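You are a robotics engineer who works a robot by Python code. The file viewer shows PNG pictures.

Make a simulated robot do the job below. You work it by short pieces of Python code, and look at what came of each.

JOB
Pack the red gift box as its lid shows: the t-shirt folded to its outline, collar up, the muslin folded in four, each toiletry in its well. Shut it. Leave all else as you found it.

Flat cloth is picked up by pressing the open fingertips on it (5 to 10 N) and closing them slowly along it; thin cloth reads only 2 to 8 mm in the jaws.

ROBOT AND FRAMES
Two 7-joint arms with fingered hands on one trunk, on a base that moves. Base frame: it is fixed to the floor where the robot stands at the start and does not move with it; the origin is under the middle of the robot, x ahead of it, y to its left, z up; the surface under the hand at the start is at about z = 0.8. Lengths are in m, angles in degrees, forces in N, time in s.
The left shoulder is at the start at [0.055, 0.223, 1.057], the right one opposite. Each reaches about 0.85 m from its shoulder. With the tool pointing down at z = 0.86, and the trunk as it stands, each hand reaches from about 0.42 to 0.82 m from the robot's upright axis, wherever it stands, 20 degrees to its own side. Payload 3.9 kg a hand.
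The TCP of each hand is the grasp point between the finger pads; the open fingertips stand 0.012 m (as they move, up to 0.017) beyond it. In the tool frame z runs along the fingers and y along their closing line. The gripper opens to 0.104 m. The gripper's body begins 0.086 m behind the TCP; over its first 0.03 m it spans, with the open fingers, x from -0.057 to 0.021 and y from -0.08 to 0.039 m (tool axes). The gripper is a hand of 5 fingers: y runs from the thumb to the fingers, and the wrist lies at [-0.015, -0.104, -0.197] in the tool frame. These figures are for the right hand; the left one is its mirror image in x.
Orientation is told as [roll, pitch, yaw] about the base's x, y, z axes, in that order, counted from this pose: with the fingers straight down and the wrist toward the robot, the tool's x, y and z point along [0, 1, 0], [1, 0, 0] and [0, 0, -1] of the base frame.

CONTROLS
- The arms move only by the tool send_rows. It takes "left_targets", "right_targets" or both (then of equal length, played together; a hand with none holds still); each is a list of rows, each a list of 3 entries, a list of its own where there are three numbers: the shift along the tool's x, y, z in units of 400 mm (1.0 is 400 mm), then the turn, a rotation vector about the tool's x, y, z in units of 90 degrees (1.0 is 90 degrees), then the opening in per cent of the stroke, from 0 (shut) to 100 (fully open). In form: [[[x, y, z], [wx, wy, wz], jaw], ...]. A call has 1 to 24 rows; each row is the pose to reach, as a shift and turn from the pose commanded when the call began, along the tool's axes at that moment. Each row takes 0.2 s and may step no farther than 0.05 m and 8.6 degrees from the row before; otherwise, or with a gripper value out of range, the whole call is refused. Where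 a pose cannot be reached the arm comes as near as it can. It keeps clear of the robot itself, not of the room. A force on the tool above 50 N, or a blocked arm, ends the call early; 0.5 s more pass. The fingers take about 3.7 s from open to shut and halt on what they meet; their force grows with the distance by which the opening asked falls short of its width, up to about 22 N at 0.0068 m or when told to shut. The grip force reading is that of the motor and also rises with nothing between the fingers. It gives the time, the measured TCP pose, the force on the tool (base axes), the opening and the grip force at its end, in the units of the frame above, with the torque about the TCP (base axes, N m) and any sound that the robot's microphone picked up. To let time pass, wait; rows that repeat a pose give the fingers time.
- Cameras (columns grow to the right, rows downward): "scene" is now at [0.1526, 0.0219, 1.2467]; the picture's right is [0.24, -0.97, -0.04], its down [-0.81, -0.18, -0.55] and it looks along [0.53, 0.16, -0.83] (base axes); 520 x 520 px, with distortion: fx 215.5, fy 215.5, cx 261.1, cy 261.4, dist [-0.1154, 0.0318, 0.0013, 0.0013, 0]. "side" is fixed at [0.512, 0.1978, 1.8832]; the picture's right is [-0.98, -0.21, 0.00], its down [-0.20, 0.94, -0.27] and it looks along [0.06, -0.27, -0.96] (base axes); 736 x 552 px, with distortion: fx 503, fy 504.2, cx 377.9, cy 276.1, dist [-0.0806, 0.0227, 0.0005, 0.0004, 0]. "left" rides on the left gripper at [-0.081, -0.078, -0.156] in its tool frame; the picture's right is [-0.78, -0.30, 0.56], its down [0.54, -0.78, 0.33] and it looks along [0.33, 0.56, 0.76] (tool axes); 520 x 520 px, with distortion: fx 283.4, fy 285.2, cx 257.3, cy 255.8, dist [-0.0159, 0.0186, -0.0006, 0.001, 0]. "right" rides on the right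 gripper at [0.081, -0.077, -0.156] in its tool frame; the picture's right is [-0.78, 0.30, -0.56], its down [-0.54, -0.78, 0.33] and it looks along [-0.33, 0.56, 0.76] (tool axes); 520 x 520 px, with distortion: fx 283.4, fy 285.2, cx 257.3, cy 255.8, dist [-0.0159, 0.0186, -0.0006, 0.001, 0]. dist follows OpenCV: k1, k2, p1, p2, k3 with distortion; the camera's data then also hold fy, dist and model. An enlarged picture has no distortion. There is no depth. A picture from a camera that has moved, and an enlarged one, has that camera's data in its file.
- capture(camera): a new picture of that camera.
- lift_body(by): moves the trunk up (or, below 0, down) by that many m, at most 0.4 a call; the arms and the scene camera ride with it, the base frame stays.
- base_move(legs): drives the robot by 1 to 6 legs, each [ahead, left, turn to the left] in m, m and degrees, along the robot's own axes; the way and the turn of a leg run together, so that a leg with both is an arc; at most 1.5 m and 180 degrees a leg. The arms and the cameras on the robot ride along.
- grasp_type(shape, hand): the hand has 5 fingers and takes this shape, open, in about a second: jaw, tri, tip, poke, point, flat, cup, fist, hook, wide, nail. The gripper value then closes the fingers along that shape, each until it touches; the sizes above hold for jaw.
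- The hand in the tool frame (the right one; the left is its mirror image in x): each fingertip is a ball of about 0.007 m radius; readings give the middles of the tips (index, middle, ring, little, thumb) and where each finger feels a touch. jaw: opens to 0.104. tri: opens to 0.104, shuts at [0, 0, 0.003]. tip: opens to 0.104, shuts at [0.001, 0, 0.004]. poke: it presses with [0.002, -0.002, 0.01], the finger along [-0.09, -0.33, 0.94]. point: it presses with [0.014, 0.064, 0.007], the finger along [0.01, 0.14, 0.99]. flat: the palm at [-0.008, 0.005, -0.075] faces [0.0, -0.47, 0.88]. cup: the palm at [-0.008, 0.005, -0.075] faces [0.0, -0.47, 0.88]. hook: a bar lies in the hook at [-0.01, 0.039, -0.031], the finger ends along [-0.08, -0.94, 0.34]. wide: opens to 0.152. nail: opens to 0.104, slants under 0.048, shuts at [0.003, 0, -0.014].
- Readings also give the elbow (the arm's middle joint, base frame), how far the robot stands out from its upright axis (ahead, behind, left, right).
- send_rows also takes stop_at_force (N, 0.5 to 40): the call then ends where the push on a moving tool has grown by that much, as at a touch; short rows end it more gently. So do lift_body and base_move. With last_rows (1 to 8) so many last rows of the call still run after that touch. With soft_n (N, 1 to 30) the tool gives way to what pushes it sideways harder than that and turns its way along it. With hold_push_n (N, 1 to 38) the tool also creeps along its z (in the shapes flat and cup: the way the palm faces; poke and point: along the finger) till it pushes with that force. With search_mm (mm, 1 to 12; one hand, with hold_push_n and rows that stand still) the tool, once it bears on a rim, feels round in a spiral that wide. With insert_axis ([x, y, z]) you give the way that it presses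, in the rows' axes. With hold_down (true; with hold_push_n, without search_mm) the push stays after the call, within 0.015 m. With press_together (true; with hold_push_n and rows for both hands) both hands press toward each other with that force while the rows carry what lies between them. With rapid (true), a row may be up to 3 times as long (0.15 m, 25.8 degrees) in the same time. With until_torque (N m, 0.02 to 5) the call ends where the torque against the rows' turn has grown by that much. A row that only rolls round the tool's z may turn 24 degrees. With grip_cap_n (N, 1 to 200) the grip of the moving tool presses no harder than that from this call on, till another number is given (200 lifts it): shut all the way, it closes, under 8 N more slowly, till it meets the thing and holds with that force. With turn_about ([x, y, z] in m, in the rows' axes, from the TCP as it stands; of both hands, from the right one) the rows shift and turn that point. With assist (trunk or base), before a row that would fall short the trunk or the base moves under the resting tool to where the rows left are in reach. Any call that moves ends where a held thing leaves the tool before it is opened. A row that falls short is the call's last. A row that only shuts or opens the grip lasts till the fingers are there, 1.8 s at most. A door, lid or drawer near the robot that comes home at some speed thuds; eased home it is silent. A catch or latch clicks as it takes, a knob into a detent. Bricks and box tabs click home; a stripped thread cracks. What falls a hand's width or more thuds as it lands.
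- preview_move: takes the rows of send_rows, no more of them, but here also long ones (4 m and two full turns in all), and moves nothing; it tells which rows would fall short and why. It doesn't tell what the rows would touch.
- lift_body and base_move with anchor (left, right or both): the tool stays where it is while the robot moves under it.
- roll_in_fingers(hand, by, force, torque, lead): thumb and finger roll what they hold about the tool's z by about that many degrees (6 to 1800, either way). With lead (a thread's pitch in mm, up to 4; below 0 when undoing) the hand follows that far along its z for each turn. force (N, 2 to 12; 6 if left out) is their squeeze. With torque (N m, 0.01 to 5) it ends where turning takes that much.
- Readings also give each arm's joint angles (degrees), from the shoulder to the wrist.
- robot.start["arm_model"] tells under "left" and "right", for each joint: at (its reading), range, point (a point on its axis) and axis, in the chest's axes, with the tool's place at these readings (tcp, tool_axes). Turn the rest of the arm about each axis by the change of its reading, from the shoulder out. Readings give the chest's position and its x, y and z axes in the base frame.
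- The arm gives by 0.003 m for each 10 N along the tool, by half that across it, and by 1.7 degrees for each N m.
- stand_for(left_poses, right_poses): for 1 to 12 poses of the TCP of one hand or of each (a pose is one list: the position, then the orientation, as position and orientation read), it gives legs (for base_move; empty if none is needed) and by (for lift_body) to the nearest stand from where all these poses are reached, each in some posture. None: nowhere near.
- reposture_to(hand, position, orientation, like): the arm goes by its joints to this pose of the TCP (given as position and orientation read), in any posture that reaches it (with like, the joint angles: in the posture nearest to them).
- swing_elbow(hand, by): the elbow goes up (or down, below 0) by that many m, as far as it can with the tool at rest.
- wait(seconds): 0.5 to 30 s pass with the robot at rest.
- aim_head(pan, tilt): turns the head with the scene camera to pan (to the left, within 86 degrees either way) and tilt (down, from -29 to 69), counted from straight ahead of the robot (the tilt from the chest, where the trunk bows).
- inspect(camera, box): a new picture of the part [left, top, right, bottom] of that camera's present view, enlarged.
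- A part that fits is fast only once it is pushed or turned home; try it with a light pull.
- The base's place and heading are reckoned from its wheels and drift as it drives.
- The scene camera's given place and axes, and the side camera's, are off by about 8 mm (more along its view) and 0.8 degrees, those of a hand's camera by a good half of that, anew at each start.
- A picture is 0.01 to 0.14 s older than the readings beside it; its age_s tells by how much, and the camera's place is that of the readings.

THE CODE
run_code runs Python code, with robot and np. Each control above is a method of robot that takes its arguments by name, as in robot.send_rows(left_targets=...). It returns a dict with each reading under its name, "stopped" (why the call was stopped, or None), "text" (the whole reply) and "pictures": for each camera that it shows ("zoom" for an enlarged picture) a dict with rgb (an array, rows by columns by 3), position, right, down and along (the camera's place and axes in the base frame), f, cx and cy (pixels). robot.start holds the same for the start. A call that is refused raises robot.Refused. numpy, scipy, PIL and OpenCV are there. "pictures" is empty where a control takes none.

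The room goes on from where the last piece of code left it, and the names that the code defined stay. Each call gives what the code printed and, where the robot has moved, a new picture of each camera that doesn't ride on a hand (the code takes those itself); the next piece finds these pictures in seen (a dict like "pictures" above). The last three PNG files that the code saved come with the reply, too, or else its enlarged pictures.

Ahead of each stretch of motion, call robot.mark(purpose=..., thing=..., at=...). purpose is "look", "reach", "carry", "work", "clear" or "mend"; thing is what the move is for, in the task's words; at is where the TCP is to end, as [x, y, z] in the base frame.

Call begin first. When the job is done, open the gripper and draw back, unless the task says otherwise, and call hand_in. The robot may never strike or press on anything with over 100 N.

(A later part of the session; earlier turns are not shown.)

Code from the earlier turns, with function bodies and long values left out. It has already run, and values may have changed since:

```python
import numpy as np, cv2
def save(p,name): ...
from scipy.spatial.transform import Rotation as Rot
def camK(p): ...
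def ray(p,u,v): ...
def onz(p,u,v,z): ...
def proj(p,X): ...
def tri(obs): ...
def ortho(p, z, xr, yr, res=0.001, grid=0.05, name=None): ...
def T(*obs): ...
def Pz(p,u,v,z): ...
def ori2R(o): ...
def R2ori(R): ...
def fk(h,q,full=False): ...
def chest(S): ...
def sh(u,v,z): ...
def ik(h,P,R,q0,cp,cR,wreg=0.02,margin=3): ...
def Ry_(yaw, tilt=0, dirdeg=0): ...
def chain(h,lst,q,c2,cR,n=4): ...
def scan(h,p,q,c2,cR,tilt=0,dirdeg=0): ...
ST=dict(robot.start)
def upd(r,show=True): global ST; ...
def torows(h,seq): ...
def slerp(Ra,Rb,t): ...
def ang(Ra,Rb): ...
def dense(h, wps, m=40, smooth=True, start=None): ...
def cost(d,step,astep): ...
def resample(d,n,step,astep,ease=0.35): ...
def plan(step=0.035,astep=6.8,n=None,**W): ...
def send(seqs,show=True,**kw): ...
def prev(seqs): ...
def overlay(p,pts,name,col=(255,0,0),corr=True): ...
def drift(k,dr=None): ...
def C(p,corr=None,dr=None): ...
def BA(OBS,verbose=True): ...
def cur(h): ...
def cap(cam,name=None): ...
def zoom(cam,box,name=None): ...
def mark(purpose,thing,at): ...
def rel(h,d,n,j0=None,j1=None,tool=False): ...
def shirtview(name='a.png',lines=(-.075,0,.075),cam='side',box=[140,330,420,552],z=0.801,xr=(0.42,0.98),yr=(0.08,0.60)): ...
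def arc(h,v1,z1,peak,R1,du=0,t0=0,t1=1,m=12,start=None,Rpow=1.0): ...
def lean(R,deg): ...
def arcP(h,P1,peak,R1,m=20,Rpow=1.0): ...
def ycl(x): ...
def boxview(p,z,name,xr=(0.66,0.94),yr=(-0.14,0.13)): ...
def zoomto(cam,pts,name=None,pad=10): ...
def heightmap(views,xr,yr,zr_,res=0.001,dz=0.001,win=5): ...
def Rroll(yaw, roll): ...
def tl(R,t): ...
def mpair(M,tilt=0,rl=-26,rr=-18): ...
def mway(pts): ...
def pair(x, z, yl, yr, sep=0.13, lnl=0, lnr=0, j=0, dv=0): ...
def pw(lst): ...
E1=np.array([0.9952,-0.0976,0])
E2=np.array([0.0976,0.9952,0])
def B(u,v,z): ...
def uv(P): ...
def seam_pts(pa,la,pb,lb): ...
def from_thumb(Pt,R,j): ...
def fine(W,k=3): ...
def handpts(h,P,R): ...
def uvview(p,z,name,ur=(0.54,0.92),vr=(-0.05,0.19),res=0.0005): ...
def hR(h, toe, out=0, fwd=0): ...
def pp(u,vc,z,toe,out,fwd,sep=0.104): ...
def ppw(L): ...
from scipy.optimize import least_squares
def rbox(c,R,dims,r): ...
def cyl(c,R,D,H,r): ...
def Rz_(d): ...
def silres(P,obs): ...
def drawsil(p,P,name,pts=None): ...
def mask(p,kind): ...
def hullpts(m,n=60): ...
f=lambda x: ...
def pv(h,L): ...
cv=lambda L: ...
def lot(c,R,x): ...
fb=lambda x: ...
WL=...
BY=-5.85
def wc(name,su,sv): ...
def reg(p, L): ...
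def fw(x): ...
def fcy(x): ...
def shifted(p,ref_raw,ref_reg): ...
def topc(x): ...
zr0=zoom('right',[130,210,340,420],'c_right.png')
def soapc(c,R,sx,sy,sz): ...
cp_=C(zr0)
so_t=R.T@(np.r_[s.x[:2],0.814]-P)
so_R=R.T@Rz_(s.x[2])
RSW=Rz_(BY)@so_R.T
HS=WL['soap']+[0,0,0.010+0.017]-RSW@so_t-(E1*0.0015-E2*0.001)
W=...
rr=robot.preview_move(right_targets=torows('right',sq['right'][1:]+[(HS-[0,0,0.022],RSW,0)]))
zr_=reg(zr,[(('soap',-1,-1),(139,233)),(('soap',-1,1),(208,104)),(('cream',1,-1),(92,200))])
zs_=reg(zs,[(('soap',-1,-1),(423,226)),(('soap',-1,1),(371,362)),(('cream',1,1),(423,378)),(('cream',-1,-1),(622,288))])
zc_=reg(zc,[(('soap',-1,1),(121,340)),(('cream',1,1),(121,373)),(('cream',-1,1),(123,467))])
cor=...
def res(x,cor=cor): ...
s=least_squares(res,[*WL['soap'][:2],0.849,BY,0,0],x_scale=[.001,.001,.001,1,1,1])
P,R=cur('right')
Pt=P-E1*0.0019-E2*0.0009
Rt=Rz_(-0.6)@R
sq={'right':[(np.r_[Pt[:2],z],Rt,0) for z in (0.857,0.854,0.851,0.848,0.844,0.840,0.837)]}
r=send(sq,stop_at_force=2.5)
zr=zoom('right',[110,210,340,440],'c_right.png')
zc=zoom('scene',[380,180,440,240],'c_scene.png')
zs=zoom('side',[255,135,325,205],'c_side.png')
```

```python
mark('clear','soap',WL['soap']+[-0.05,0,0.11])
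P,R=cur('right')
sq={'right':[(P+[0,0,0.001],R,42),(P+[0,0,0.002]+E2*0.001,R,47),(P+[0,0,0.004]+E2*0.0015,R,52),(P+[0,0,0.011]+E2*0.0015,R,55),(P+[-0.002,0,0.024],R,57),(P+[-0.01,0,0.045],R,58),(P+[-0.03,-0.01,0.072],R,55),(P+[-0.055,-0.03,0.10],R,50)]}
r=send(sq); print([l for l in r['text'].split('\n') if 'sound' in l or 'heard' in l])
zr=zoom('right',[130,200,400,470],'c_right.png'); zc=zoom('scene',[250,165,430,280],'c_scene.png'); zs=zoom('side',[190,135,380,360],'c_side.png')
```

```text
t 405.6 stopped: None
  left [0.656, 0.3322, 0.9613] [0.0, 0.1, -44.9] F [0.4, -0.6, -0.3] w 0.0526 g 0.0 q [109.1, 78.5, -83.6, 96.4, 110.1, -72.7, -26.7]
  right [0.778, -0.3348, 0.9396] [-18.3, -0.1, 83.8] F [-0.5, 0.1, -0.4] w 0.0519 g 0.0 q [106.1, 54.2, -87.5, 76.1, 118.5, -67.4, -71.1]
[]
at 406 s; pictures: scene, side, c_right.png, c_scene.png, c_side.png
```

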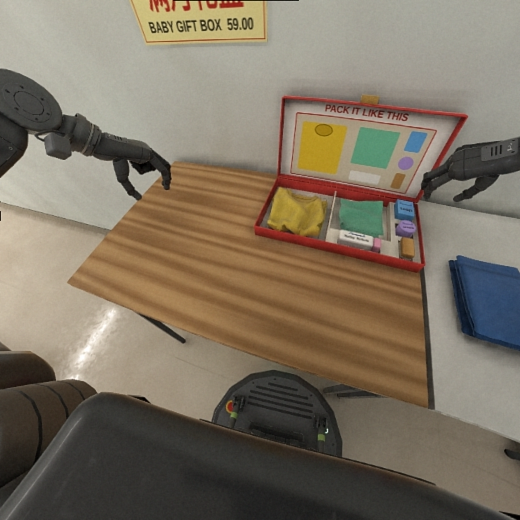

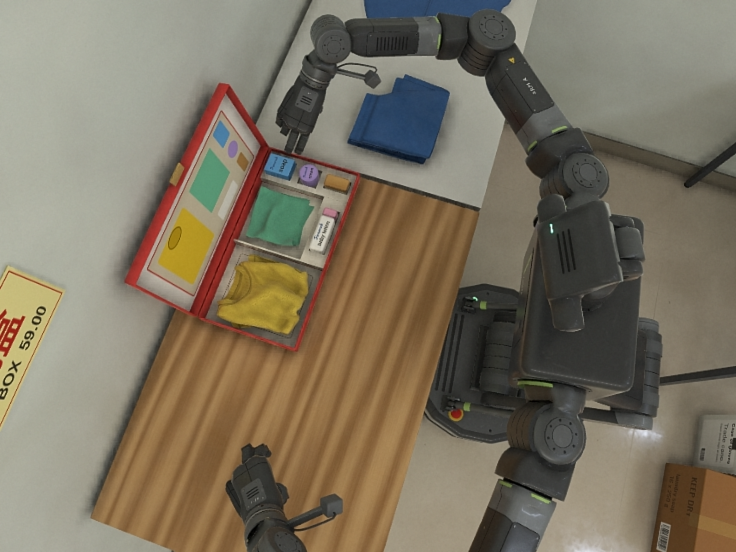

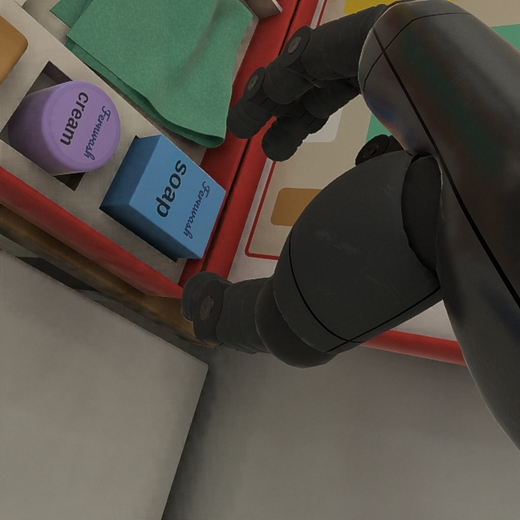

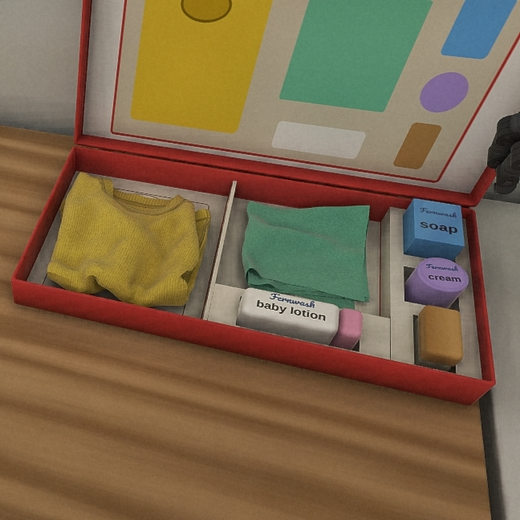

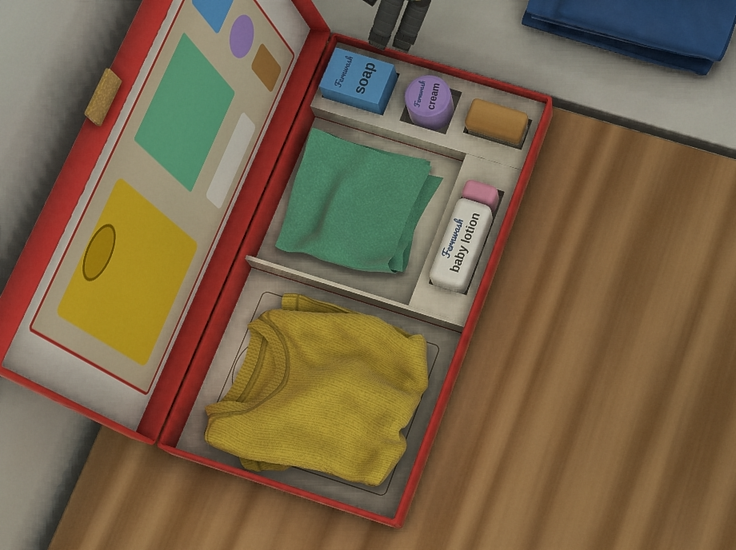

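```python
zs1=zoom('side',[205,240,325,350]); zc1=zoom('scene',[255,170,345,250]); zl1=zoom('left',[330,20,520,220])
xs,ys,H,S=heightmap([zs1,zc1],(0.69,0.90),(-0.10,0.09),(0.80,0.87))
print('     ',np.round(ys[5::15],3))
for i in range(5,len(xs),14): print('%.3f'%xs[i],np.round((H[i,5::15]-0.802)*1000).astype(int))
a=zoom('side',[155,150,205,200],'e1.png'); b=zoom('scene',[350,82,395,122],'e2.png'); c=zoom('side',[195,70,275,160],'e3.png')
```

```text
[ 0.085  0.07   0.055  0.04   0.025  0.01  -0.005 -0.02  -0.035 -0.05  -0.065 -0.08  -0.095]
0.895 [ 5 48 47 46 46 46 62 62 63 63 63 63 -2]
0.881 [28 29 22 12  6 21 24 -2 -2 47 47 -2 46]
0.867 [31 29 67 21 16  2  1  1  1  9  8  1  0]
0.853 [27 26 25 24 22 46  1  1 43 12 67  6 19]
0.839 [28 27 11 11  5 30 18 15 12 20  6  7 25]
0.825 [31 31 23 31 22 33 34 29 24 20 24  3 67]
0.811 [30 35 32 29 37 50 34 20 21 23 37 14 14]
0.797 [ 8 41 33 44 47 40 40 24 23 15 51 14  4]
0.783 [ 8 43 25 24 25 47 41 39 25 23 60 24  1]
0.769 [ 9 47 27 23 26 27 39 37 29 23 64 26 -1]
0.755 [ 8 49 22 21 26 27 39 24 14 24 32 25 20]
0.741 [ 8 48 17 21 57 26 38 30 18 27 30  3 20]
0.727 [62 52 22 24 27 36 37 24 18 34 33 67 20]
0.713 [64 56  9 15 33 23 10 25 16 28  4  0 19]
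0.699 [29  4 30 29 29 67 12 14 13  9 16 13 19]
at 406 s; pictures: e1.png, e2.png, e3.png
```

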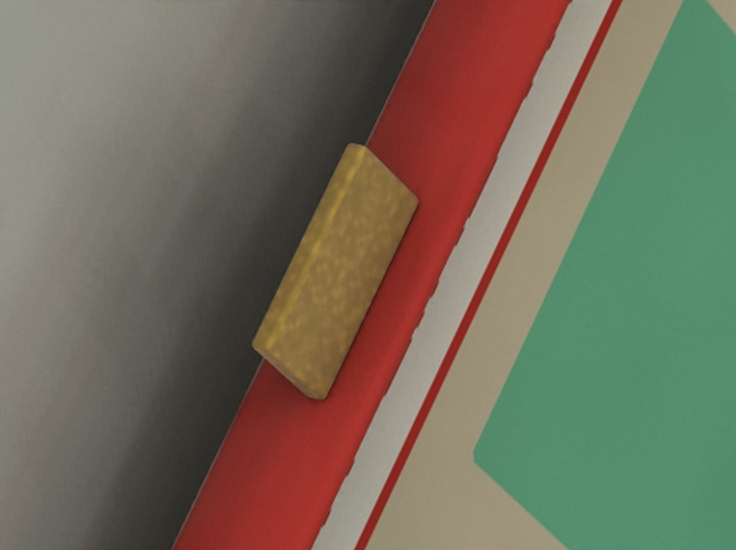

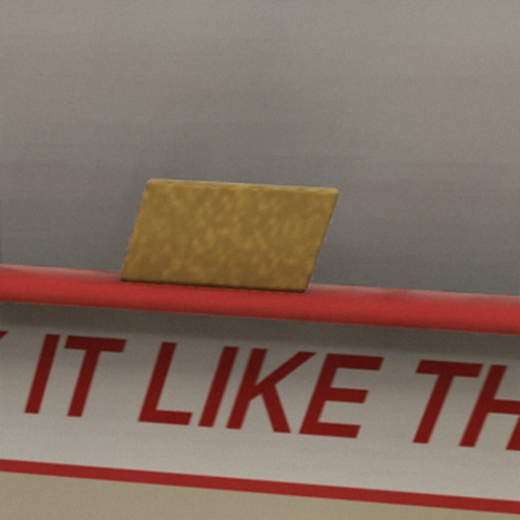

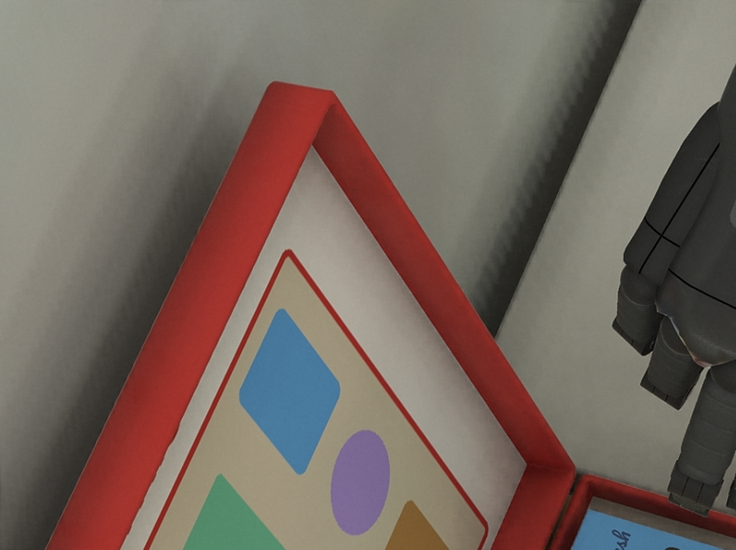

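```python
for nm,o in [('tab top L',[(a,262,350),(b,148,181)]),('tab top R',[(a,364,147),(b,339,190)]),('tab base L',[(a,325,400),(b,121,280)]),('tab base R',[(a,419,201),(b,306,292)])]:
    X,e=T(*o); print(nm,uv(X),e)
d=zoom('scene',[415,100,475,215],'e2.png'); pr=cap('right','c_right.png'); zh=zoom('right',[205,335,285,415],'e1.png')
```

```text
tab top L [ 0.9598 -0.0287  1.0712] [0.0005, 0.0005]
tab top R [ 0.9586 -0.0684  1.0718] [0.0005, 0.0005]
tab base L [ 0.9556 -0.0291  1.0543] [0.0005, 0.0005]
tab base R [ 0.9557 -0.0688  1.0542] [0.0006, 0.0006]
at 406 s; pictures: e2.png, c_right.png, e1.png
```

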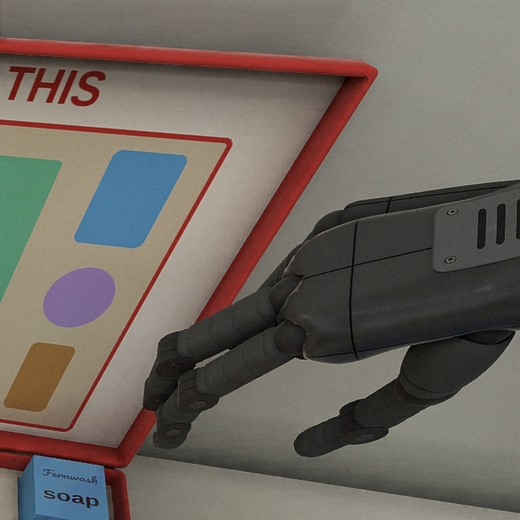

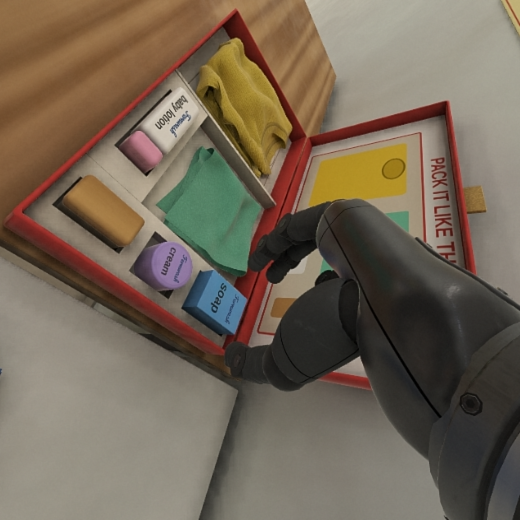

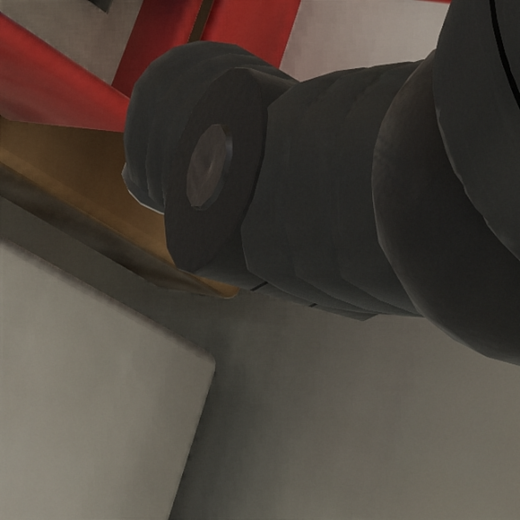

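```python
e=zoom('side',[0,255,80,435],'e1.png'); f_=zoom('scene',[125,0,280,55],'e2.png'); g=zoom('right',[440,160,520,240],'e3.png')
```

```text
at 406 s; pictures: e1.png, e2.png, e3.png
```

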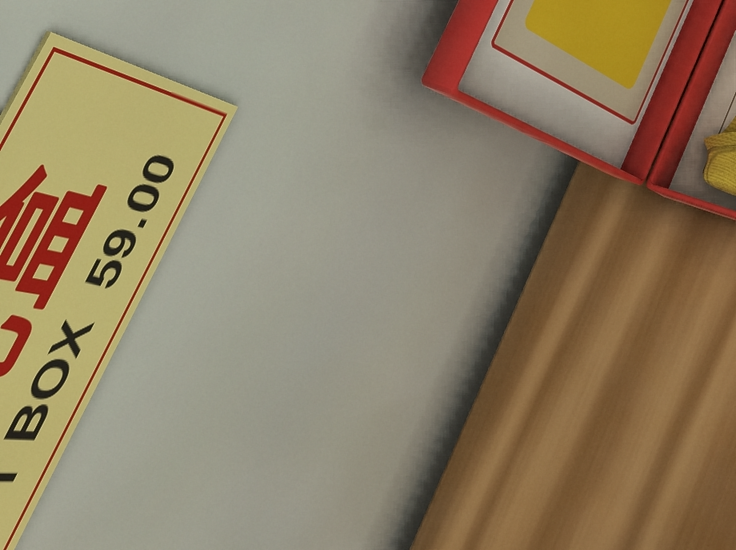

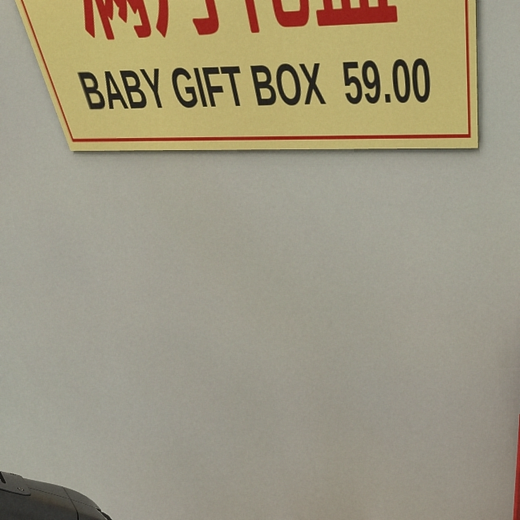

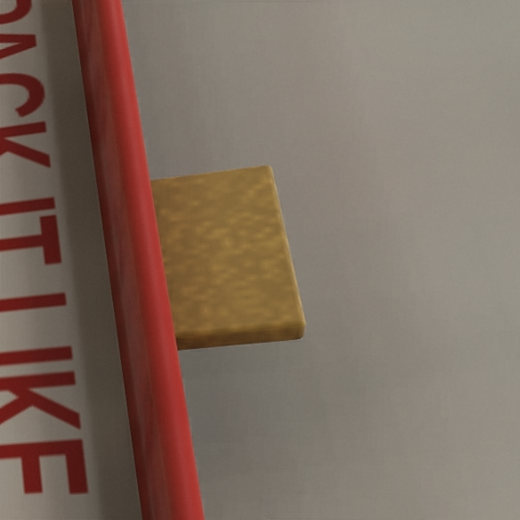

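```python
X,er=T((e,238,106),(f_,478,148)); print('poster corner',uv(X),er)
X,er=T((e,0,438+0),(f_,259,70)) ; 
X,er=T((e,52,352),(f_,325,103)); print('letter X',uv(X),er)
for nm,o in [('tab top L',[(a,262,350),(b,148,181),(g,271,166)]),('tab top R',[(a,364,147),(b,339,190),(g,304,322)])]:
    X,er=T(*o); print(nm,uv(X),er)
print(proj(C(g),np.array([B(0.9598,-0.0287,1.0712),B(0.9586,-0.0684,1.0718),B(0.9556,-0.0291,1.0543),B(0.9557,-0.0688,1.0542)])))
```

```text
poster corner [0.9911 0.2165 1.158 ] [0.0002, 0.0002]
letter X [1.0076 0.348  1.1775] [0.0051, 0.0051]
tab top L [ 0.9587 -0.0284  1.0722] [0.0007, 0.0009, 0.0005]
tab top R [ 0.9579 -0.0681  1.0723] [0.0006, 0.0007, 0.0003]
[[262.4772 175.8021]
 [301.3931 328.9159]
 [140.3176 188.1189]
 [165.0919 344.6506]]
at 406 s; pictures: none, as the robot has not moved
```

```python
HU,HZ,TV=0.9075,0.836,-0.0485
def lidpt(al,rho,n,v=TV):
    a_=np.radians(al); return B(HU-rho*np.cos(a_)+n*np.sin(a_),v,HZ+rho*np.sin(a_)+n*np.cos(a_))
def lidpose(al,lam,d,rho,n,ref):
    R=lean(Ry_(BY),-lam); j=(d-0.0116)/0.104*100
    tip=np.array([0,d/2,0.004]) if ref=='f' else np.array([0,-d/2,0.003])
    return (lidpt(al,rho,n)-R@tip-E1*0.001,R,j)
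p0=lidpose(100.6,35,0.044,0.2365,0.021,'f'); print(p0[0],p0[2])
ph1=[lidpose(*x,'f') for x in [(98,34,0.040,0.2365,0.0185),(95,33,0.036,0.2365,0.0175),(88,30,0.031,0.2365,0.0175),(80,28,0.028,0.2365,0.0175),(72,27,0.025,0.2365,0.0175),(63,27,0.0215,0.2365,0.0175)]]
ph2=[lidpose(*x,'t') for x in [(50,33,0.032,0.2365,0),(35,39,0.037,0.2365,0),(20,44,0.041,0.2365,0),(8,47,0.044,0.2365,0),(0,48,0.046,0.2365,0)]]
pre=[(np.array([0.775,-0.27,1.01]),Ry_(50,18,185),42),(np.array([0.82,-0.17,1.075]),Ry_(8,30,178),33),(p0[0]+[-0.045,0.004,0.032],p0[1],p0[2])]
rr=robot.preview_move(right_targets=torows('right',pre+[(p0[0]+[0,0,0.025],p0[1],30),p0]+ph1+ph2)); print(rr['text'])
cp=np.array(ST['chest position']); cR=np.array(ST['chest axes']).T
q=chain('right',[(p,R) for p,R,j in pre+[p0]+ph1[2::3]+ph2[1::]],np.array(ST['right_joint angles']),cp,cR)
```

```text
[ 0.941  -0.1409  1.0553] 31.153846153846153
every row is in reach
right fingertips at the last pose, as now bent (base frame): [[0.699, -0.105, 0.877], [0.697, -0.123, 0.877], [0.625, -0.132, 0.887], [0.619, -0.142, 0.89], [0.653, -0.11, 0.828]]
   right [ 0.78 -0.27  1.01] [-13. -13.  51.] [116.  56. -92.  94.  99. -50. -15.] 0.0 0.0 elbow [ 0.42 -0.54  1.11]
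   right [ 0.82 -0.17  1.08] [ -6. -29.  10.] [118.  37. -90. 100.  47. -66.  63.] 0.0 0.0 elbow [ 0.49 -0.46  1.15]
   right [ 0.9  -0.14  1.09] [ -0. -35.  -6.] [115.  22. -91.  80.  37. -69.  74.] 0.0 0.0 elbow [ 0.53 -0.38  1.15]
   right [ 0.94 -0.14  1.06] [ -0. -35.  -6.] [111.  18. -93.  69.  35. -61.  73.] 0.0 0.0 elbow [ 0.54 -0.36  1.13]
   right [ 0.89 -0.14  1.07] [  0. -30.  -6.] [115.  21. -91.  79.  42. -70.  72.] 0.0 0.0 elbow [ 0.53 -0.38  1.14]
   right [ 0.79 -0.13  1.05] [  0. -27.  -6.] [117.  27. -90. 101.  44. -84.  81.] 0.0 0.0 elbow [ 0.51 -0.41  1.15]
   right [ 0.72 -0.12  0.99] [ -0. -39.  -6.] [110.  28. -99. 125.  22. -99. 101.] 0.0 0.0 elbow [ 0.52 -0.41  1.11]
   right [ 0.69 -0.12  0.93] [  0. -44.  -6.] [ 104.   25. -107.  130.    9. -107.  108.] 0.0 0.0 elbow [ 0.53 -0.4   1.08]
   right [ 0.68 -0.12  0.89] [  0. -47.  -6.] [  99.   22. -115.  129.   -2. -111.  113.] 0.0 0.0 elbow [ 0.54 -0.38  1.05]
   right [ 0.68 -0.12  0.86] [  0. -48.  -6.] [  94.   22. -117.  126.   -8. -112.  114.] 0.0 0.0 elbow [ 0.54 -0.38  1.02]
at 406 s; pictures: scene, side
```

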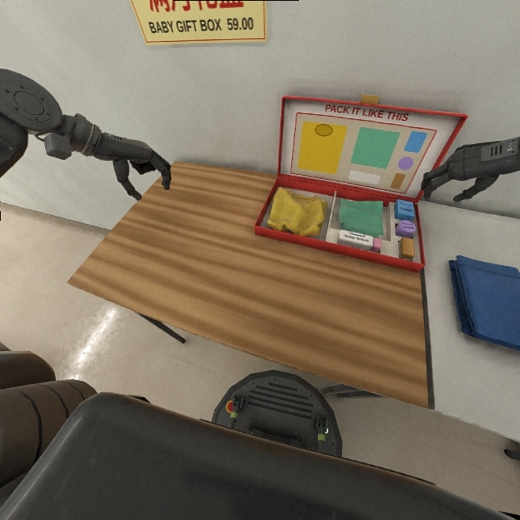

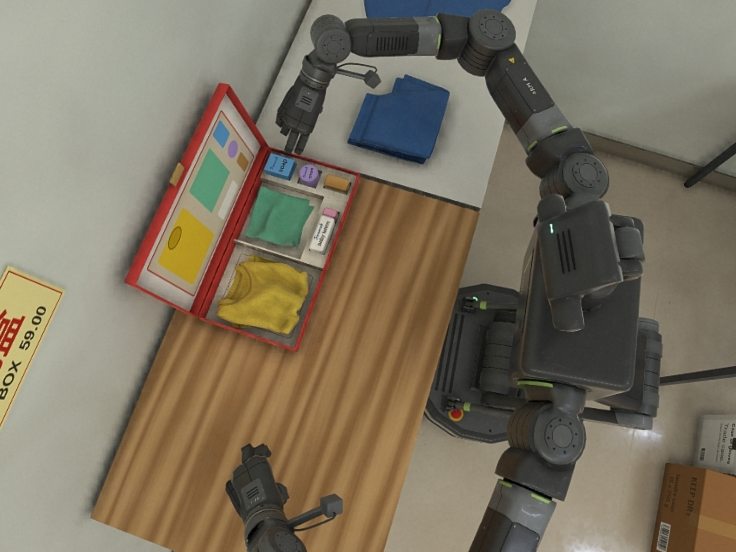

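```python
mark('reach','lid tab',p0[0])
sq=plan(step=0.03,astep=6.5,right=pre+[(p0[0]+[-0.012,0.001,0.028],p0[1],p0[2])]); print(len(sq['right']))
r=send(sq); print(r['right_fingertips'])
zr=zoom('right',[130,200,350,420],'c_right.png'); zs=zoom('side',[135,125,235,210],'c_side.png')
```

```text
16
t 409.3 stopped: None
  left [0.6559, 0.3327, 0.9608] [0.0, 0.2, -45.0] F [0.3, 0.3, -0.3] w 0.0523 g 0.2 q [109.0, 78.6, -83.6, 96.6, 110.0, -72.6, -26.6]
  right [0.9276, -0.1354, 1.0829] [-0.2, -34.9, -5.7] F [-0.4, 0.2, -0.2] w 0.0335 g 0.0 q [116.9, 18.6, -96.4, 71.6, 39.7, -62.2, 74.2]
[[0.0086, 0.0242, 0.0042], [-0.0082, 0.0228, 0.0046], [-0.0255, -0.0068, -0.0561], [-0.0366, -0.0087, -0.0625], [-0.0004, -0.0236, 0.0028]]
at 409 s; pictures: scene, side, c_right.png, c_side.png
```

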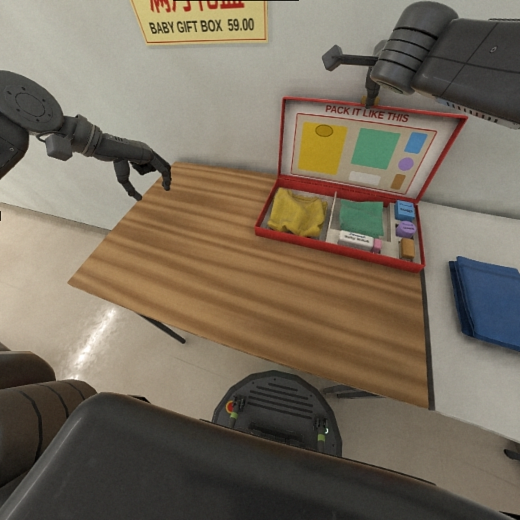

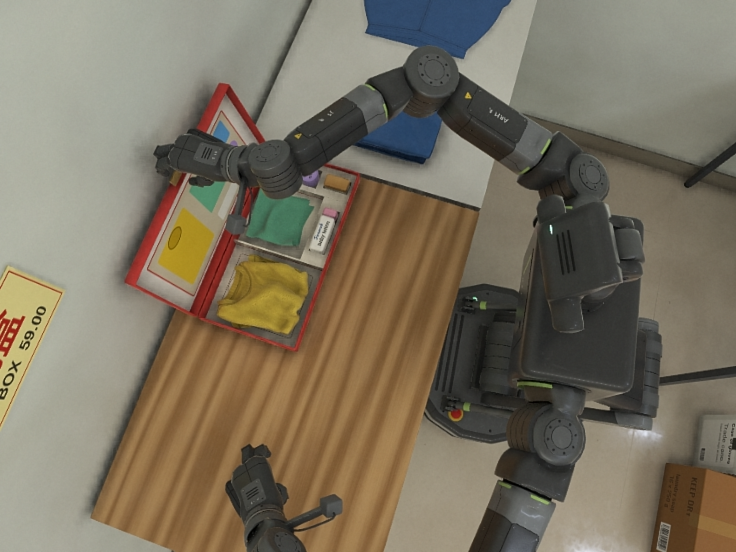

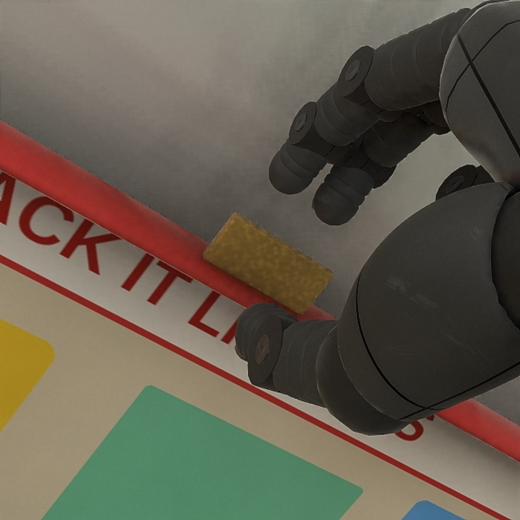

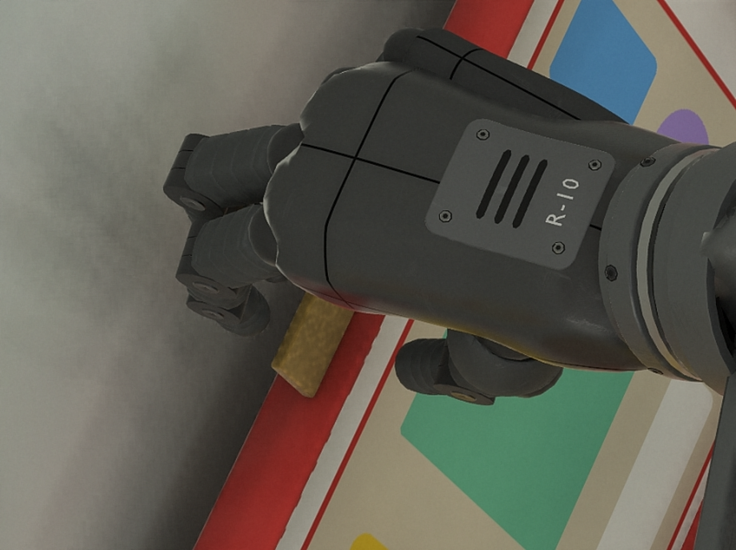

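```python
sq={'right':[(p0[0]+[-0.003,0,0.021],p0[1],p0[2]),(p0[0]+[0,0,0.011],p0[1],p0[2]),p0]}
r=send(sq,stop_at_force=3)
if not r['stopped']:
    mark('work','lid',lidpt(0,0.2365,0.015))
    sq={'right':[ph1[0],ph1[1],lidpose(91.5,31.5,0.0335,0.2365,0.0175,'f'),ph1[2]]}
    r=send(sq,stop_at_force=5); print([l for l in r['text'].split('\n') if 'right_touch' in l])
zr=zoom('right',[130,200,350,420],'c_right.png'); zs=zoom('side',[135,125,255,220],'c_side.png')
```

```text
t 411.0 stopped: None
  left [0.6559, 0.3328, 0.9611] [0.0, 0.1, -44.9] F [0.4, 0.0, -0.3] w 0.0523 g 0.1 q [109.0, 78.6, -83.6, 96.6, 110.0, -72.6, -26.6]
  right [0.9386, -0.1385, 1.0555] [-0.2, -35.1, -5.8] F [-0.5, 0.1, -0.5] w 0.0335 g 0.0 q [113.8, 18.4, -96.8, 70.4, 36.4, -60.2, 75.9]
t 413.8 stopped: None
  left [0.6558, 0.3329, 0.9611] [0.0, 0.1, -44.9] F [0.4, -0.1, -0.4] w 0.0523 g 0.1 q [109.1, 78.6, -83.6, 96.6, 110.0, -72.7, -26.5]
  right [0.889, -0.1326, 1.0685] [0.1, -29.9, -5.9] F [-0.4, 0.3, -0.3] w 0.0187 g 0.1 q [117.9, 21.6, -95.5, 80.0, 44.0, -68.3, 74.9]
['right_touch: [-, -, -, -, [0.001, -0.0053, 0.006]]']
at 414 s; pictures: scene, side, c_right.png, c_side.png
```

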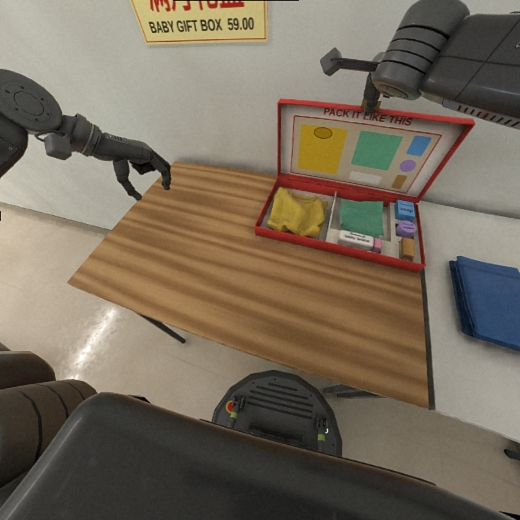

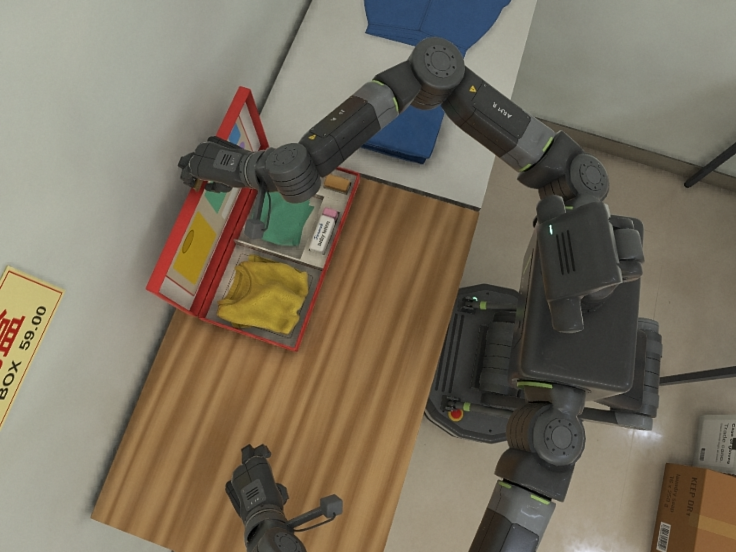

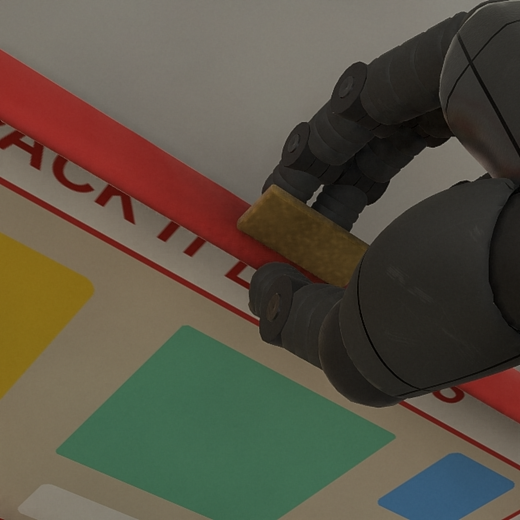

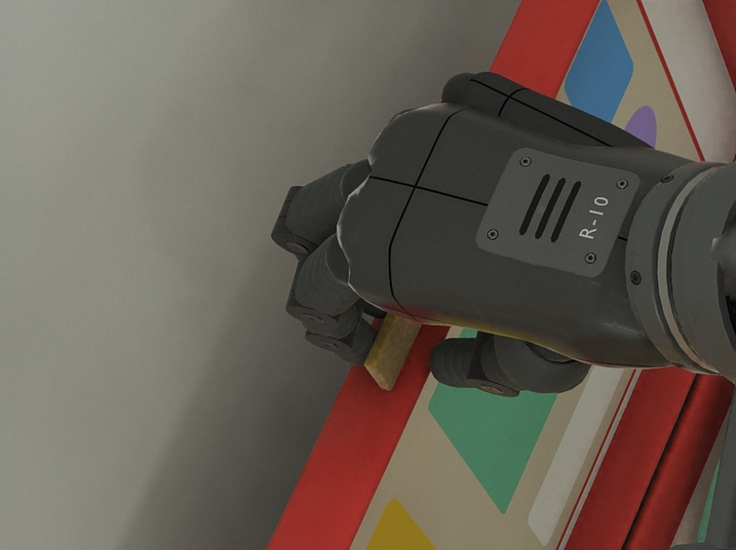

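```python
L=[lidpose(*x,'f') for x in [(85,29.3,0.030,0.2365,0.0178),(81,28.3,0.0285,0.2365,0.018),(77,27.5,0.027,0.2365,0.018),(73,27,0.0255,0.2365,0.0185),(69,27,0.0245,0.2365,0.019),(65,27,0.0235,0.2365,0.0195),(61,28,0.0235,0.236,0.021)]]
r=send({'right':L}); print([l for l in r['text'].split('\n') if 'right_touch' in l or 'right_fingertips' in l])
zr=zoom('right',[130,200,350,420],'c_right.png'); zs=zoom('side',[175,125,315,240],'c_side.png'); zl=zoom('left',[300,0,520,220],'c_left.png')
def lidcoord(X,al):
    a_=np.radians(al); u,v,z=uv(X); du,dz=u-HU,z-HZ; return np.round([-du*np.cos(a_)+dz*np.sin(a_),du*np.sin(a_)+dz*np.cos(a_),v],4)
P,R=cur('right'); print([lidcoord(P+R@np.array(t),61) for t in r['right_fingertips']])
```

```text
t 415.6 stopped: None
  left [0.6558, 0.3329, 0.9612] [0.0, 0.1, -44.9] F [0.3, 0.0, -0.3] w 0.0523 g 0.0 q [109.1, 78.5, -83.6, 96.5, 110.1, -72.7, -26.6]
  right [0.7878, -0.1229, 1.0506] [0.1, -28.1, -6.0] F [-0.6, 0.2, -0.3] w 0.0113 g 0.0 q [120.4, 27.7, -94.8, 103.8, 44.8, -82.4, 85.9]
['right_fingertips: [[0.0084, 0.0124, 0.0037], [-0.009, 0.0124, 0.0044], [-0.0247, -0.007, -0.0545], [-0.0357, -0.0078, -0.0623], [-0.0007, -0.0138, 0.0037]]']
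[array([ 0.2368,  0.0209, -0.0399]), array([ 0.236 ,  0.0208, -0.0573]), array([ 0.2952,  0.0022, -0.0728]), array([ 0.3031,  0.0015, -0.0838]), array([ 0.2371, -0.0053, -0.0488])]
at 416 s; pictures: scene, side, c_right.png, c_side.png, c_left.png
```

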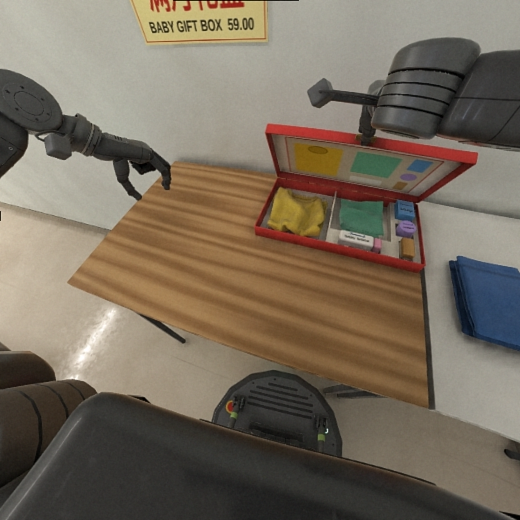

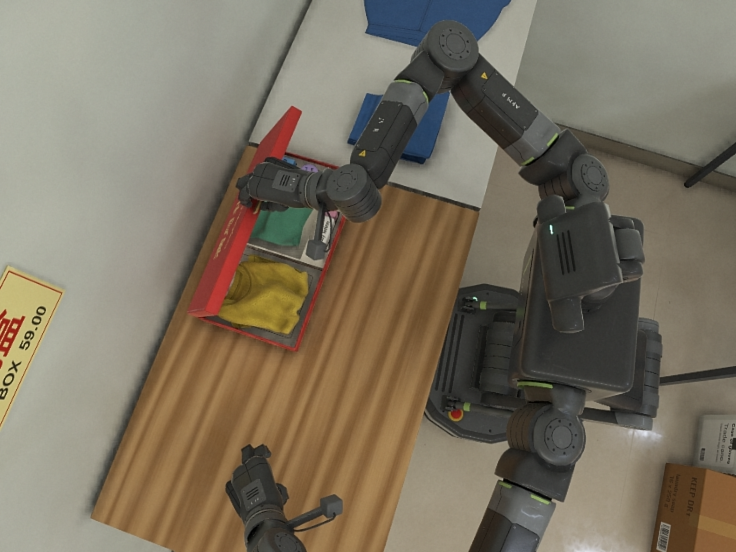

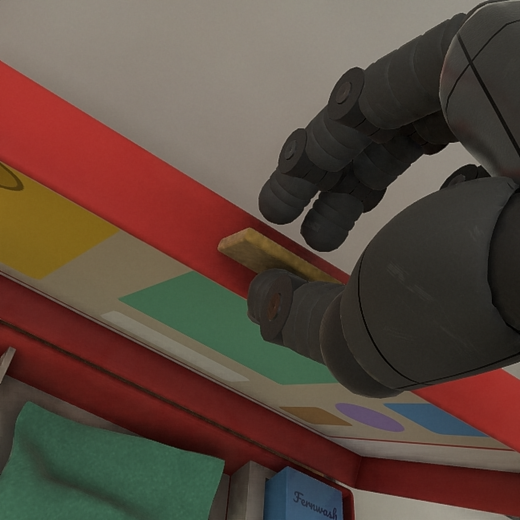

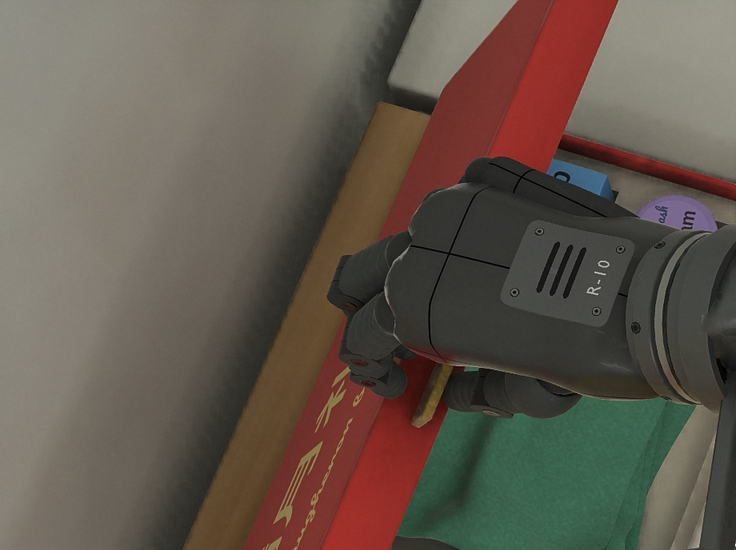

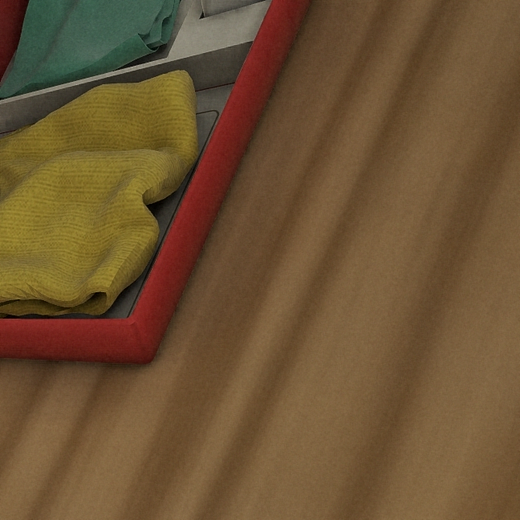

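```python
def lidpose2(al,lam,d,rho,n,yaw=0):
    R=lean(Ry_(BY+yaw),-lam); j=(d-0.0116)/0.104*100
    return (lidpt(al,rho,n)-R@np.array([0,-d/2,0.003])-E1*0.001,R,j)
L=[lidpose2(*x) for x in [(60,27,0.030,0.2365,-0.004,0),(58.5,25.5,0.035,0.2365,-0.003,0),(56,24.5,0.037,0.2365,-0.002,1),(52,24.5,0.038,0.2365,-0.001,2),(48,25,0.039,0.2365,0,4),(44,26,0.040,0.2365,0,6),(40,27,0.041,0.2365,0,8),(36,28.5,0.042,0.2365,0,10),(32,30,0.043,0.2365,0,11),(28,32,0.044,0.2365,0,12)]]
rr=robot.preview_move(right_targets=torows('right',L+[lidpose2(10,41,0.047,0.2365,0,15),lidpose2(-2,45,0.049,0.2365,0,15)])); print(rr['text'][:200])
if 'every row is in reach' in rr['text']:
    r=send({'right':L}); print([l for l in r['text'].split('\n') if 'right_touch' in l or 'right_fingertips' in l])
    zr=zoom('right',[130,200,350,420],'c_right.png'); zs=zoom('side',[230,150,370,265],'c_side.png'); zl=zoom('left',[300,0,520,220],'c_left.png')
    P,R=cur('right'); print([lidcoord(P+R@np.array(t),28) for t in r['right_fingertips']])
```

```text
every row is in reach
right fingertips at the last pose, as now bent (base frame): [[0.686, -0.1, 0.854], [0.689, -0.116, 0.854], [0.636, -0.141, 0.881], [0.633, -0.153, 0.885], [0.668, -0.111, 0.835]
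t 418.6 stopped: None
  left [0.6557, 0.3327, 0.9612] [0.0, 0.1, -44.9] F [0.3, 0.1, 0.1] w 0.0523 g 0.0 q [108.9, 78.5, -83.7, 96.4, 110.0, -72.5, -26.7]
  right [0.7049, -0.1123, 0.9615] [0.0, -32.0, 6.2] F [-0.6, 0.3, -0.9] w 0.0331 g 0.1 q [112.0, 35.6, -100.9, 128.0, 26.6, -81.9, 96.7]
['right_fingertips: [[0.0093, 0.023, 0.0039], [-0.009, 0.0234, 0.0045], [-0.0247, -0.007, -0.0545], [-0.0357, -0.0078, -0.0623], [-0.0001, -0.0257, 0.0033]]', 'right_touch: [-, -, -, -, [-0.001, -0.0209, -0.0059]]']
[array([ 0.2163,  0.0372, -0.0322]), array([ 0.2123,  0.039 , -0.05  ]), array([ 0.2747,  0.0442, -0.0771]), array([ 0.2797,  0.0486, -0.0888]), array([ 0.2387, -0.0033, -0.05  ])]
at 419 s; pictures: scene, side, c_right.png, c_side.png, c_left.png
```

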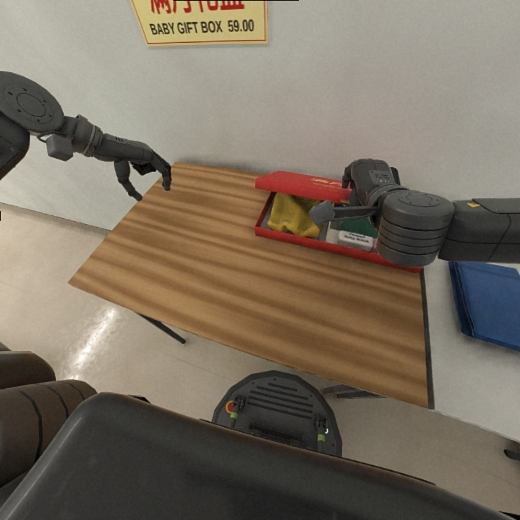

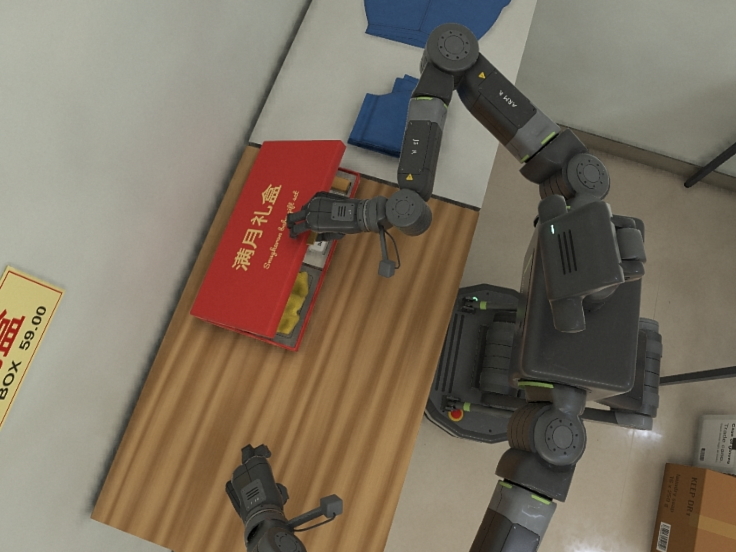

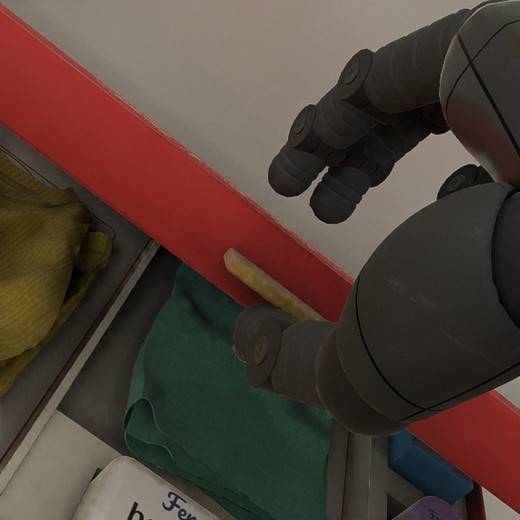

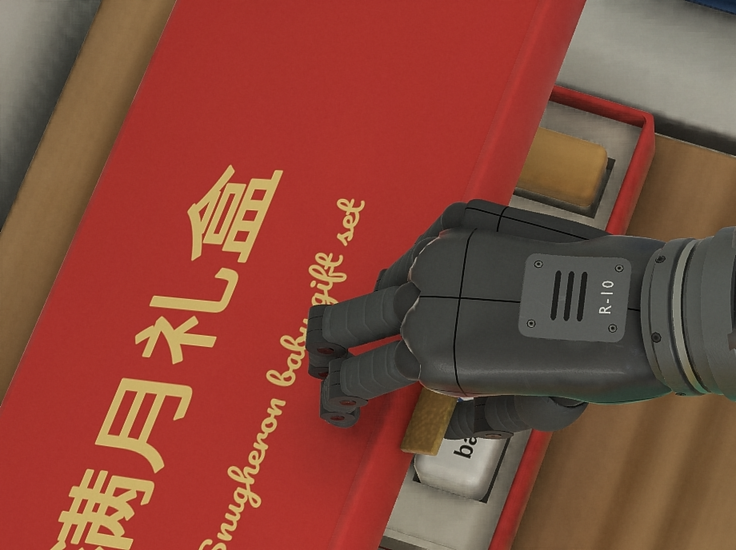

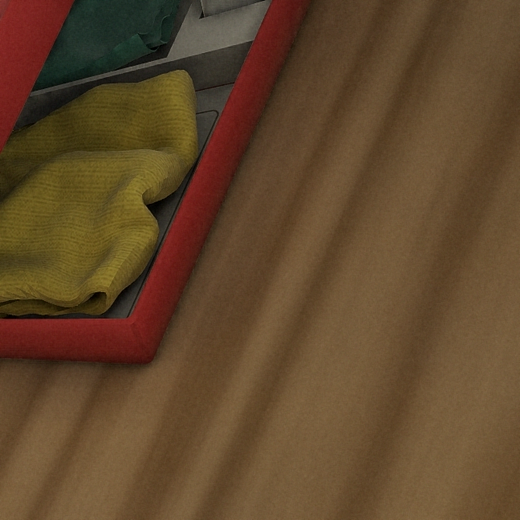

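```python
L=[lidpose2(*x) for x in [(24,34,0.045,0.2360,0,13),(20,36,0.046,0.2355,0,14),(16,38,0.047,0.2355,0,15),(12.5,40,0.048,0.235,0,15),(9.5,41.5,0.049,0.235,0,15),(7,42.5,0.050,0.235,0,15),(5,43.3,0.051,0.235,0,15)]]
r=send({'right':L},show=False)
L=[lidpose2(*x) for x in [(3.6,44,0.052,0.235,0,15),(2.4,44.4,0.053,0.235,0,15),(1.4,44.7,0.054,0.235,0,15),(0.5,45,0.054,0.235,0,15),(-0.4,45,0.054,0.235,0,15),(-1.2,45,0.054,0.235,0,15)]]
r2=send({'right':L},stop_at_force=4); print([l for l in (r['text']+r2['text']).split('\n') if 'right_touch' in l or 'right_fingertips' in l or 'sound' in l or 'click' in l or 'thud' in l])
zr=zoom('right',[130,200,350,420],'c_right.png'); zc=zoom('scene',[245,175,435,285],'c_scene.png'); zl=zoom('left',[300,0,520,220],'c_left.png')
P,R=cur('right'); print([lidcoord(P+R@np.array(t),0) for t in r2['right_fingertips']])
```

```text
t 422.3 stopped: None
  left [0.6556, 0.333, 0.961] [0.0, 0.1, -44.9] F [0.2, 0.0, -0.3] w 0.0523 g 0.1 q [109.0, 78.5, -83.7, 96.4, 110.1, -72.5, -26.7]
  right [0.6783, -0.1085, 0.853] [0.0, -45.2, 9.3] F [-0.3, 0.3, -0.5] w 0.0425 g 0.1 q [94.2, 33.3, -117.2, 130.1, -15.1, -89.8, 109.8]
['right_fingertips: [[0.009, 0.026, 0.004], [-0.0078, 0.0265, 0.0039], [-0.0247, -0.007, -0.0545], [-0.0357, -0.0078, -0.0623], [0.0, -0.0298, 0.0032]]', 'right_touch: [-, -, -, -, [-0.0008, -0.0261, -0.0089]]', 'right_fingertips: [[0.0084, 0.0286, 0.0047], [-0.0078, 0.0281, 0.0037], [-0.0247, -0.007, -0.0545], [-0.0357, -0.0078, -0.0623], [0.0, -0.0298, 0.0032]]']
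[array([ 0.199 ,  0.034 , -0.0304]), array([ 0.1959,  0.0343, -0.0463]), array([ 0.2554,  0.0504, -0.0796]), array([ 0.2584,  0.0554, -0.0918]), array([ 0.2377, -0.0064, -0.0494])]
at 422 s; pictures: scene, side, c_right.png, c_scene.png, c_left.png
```

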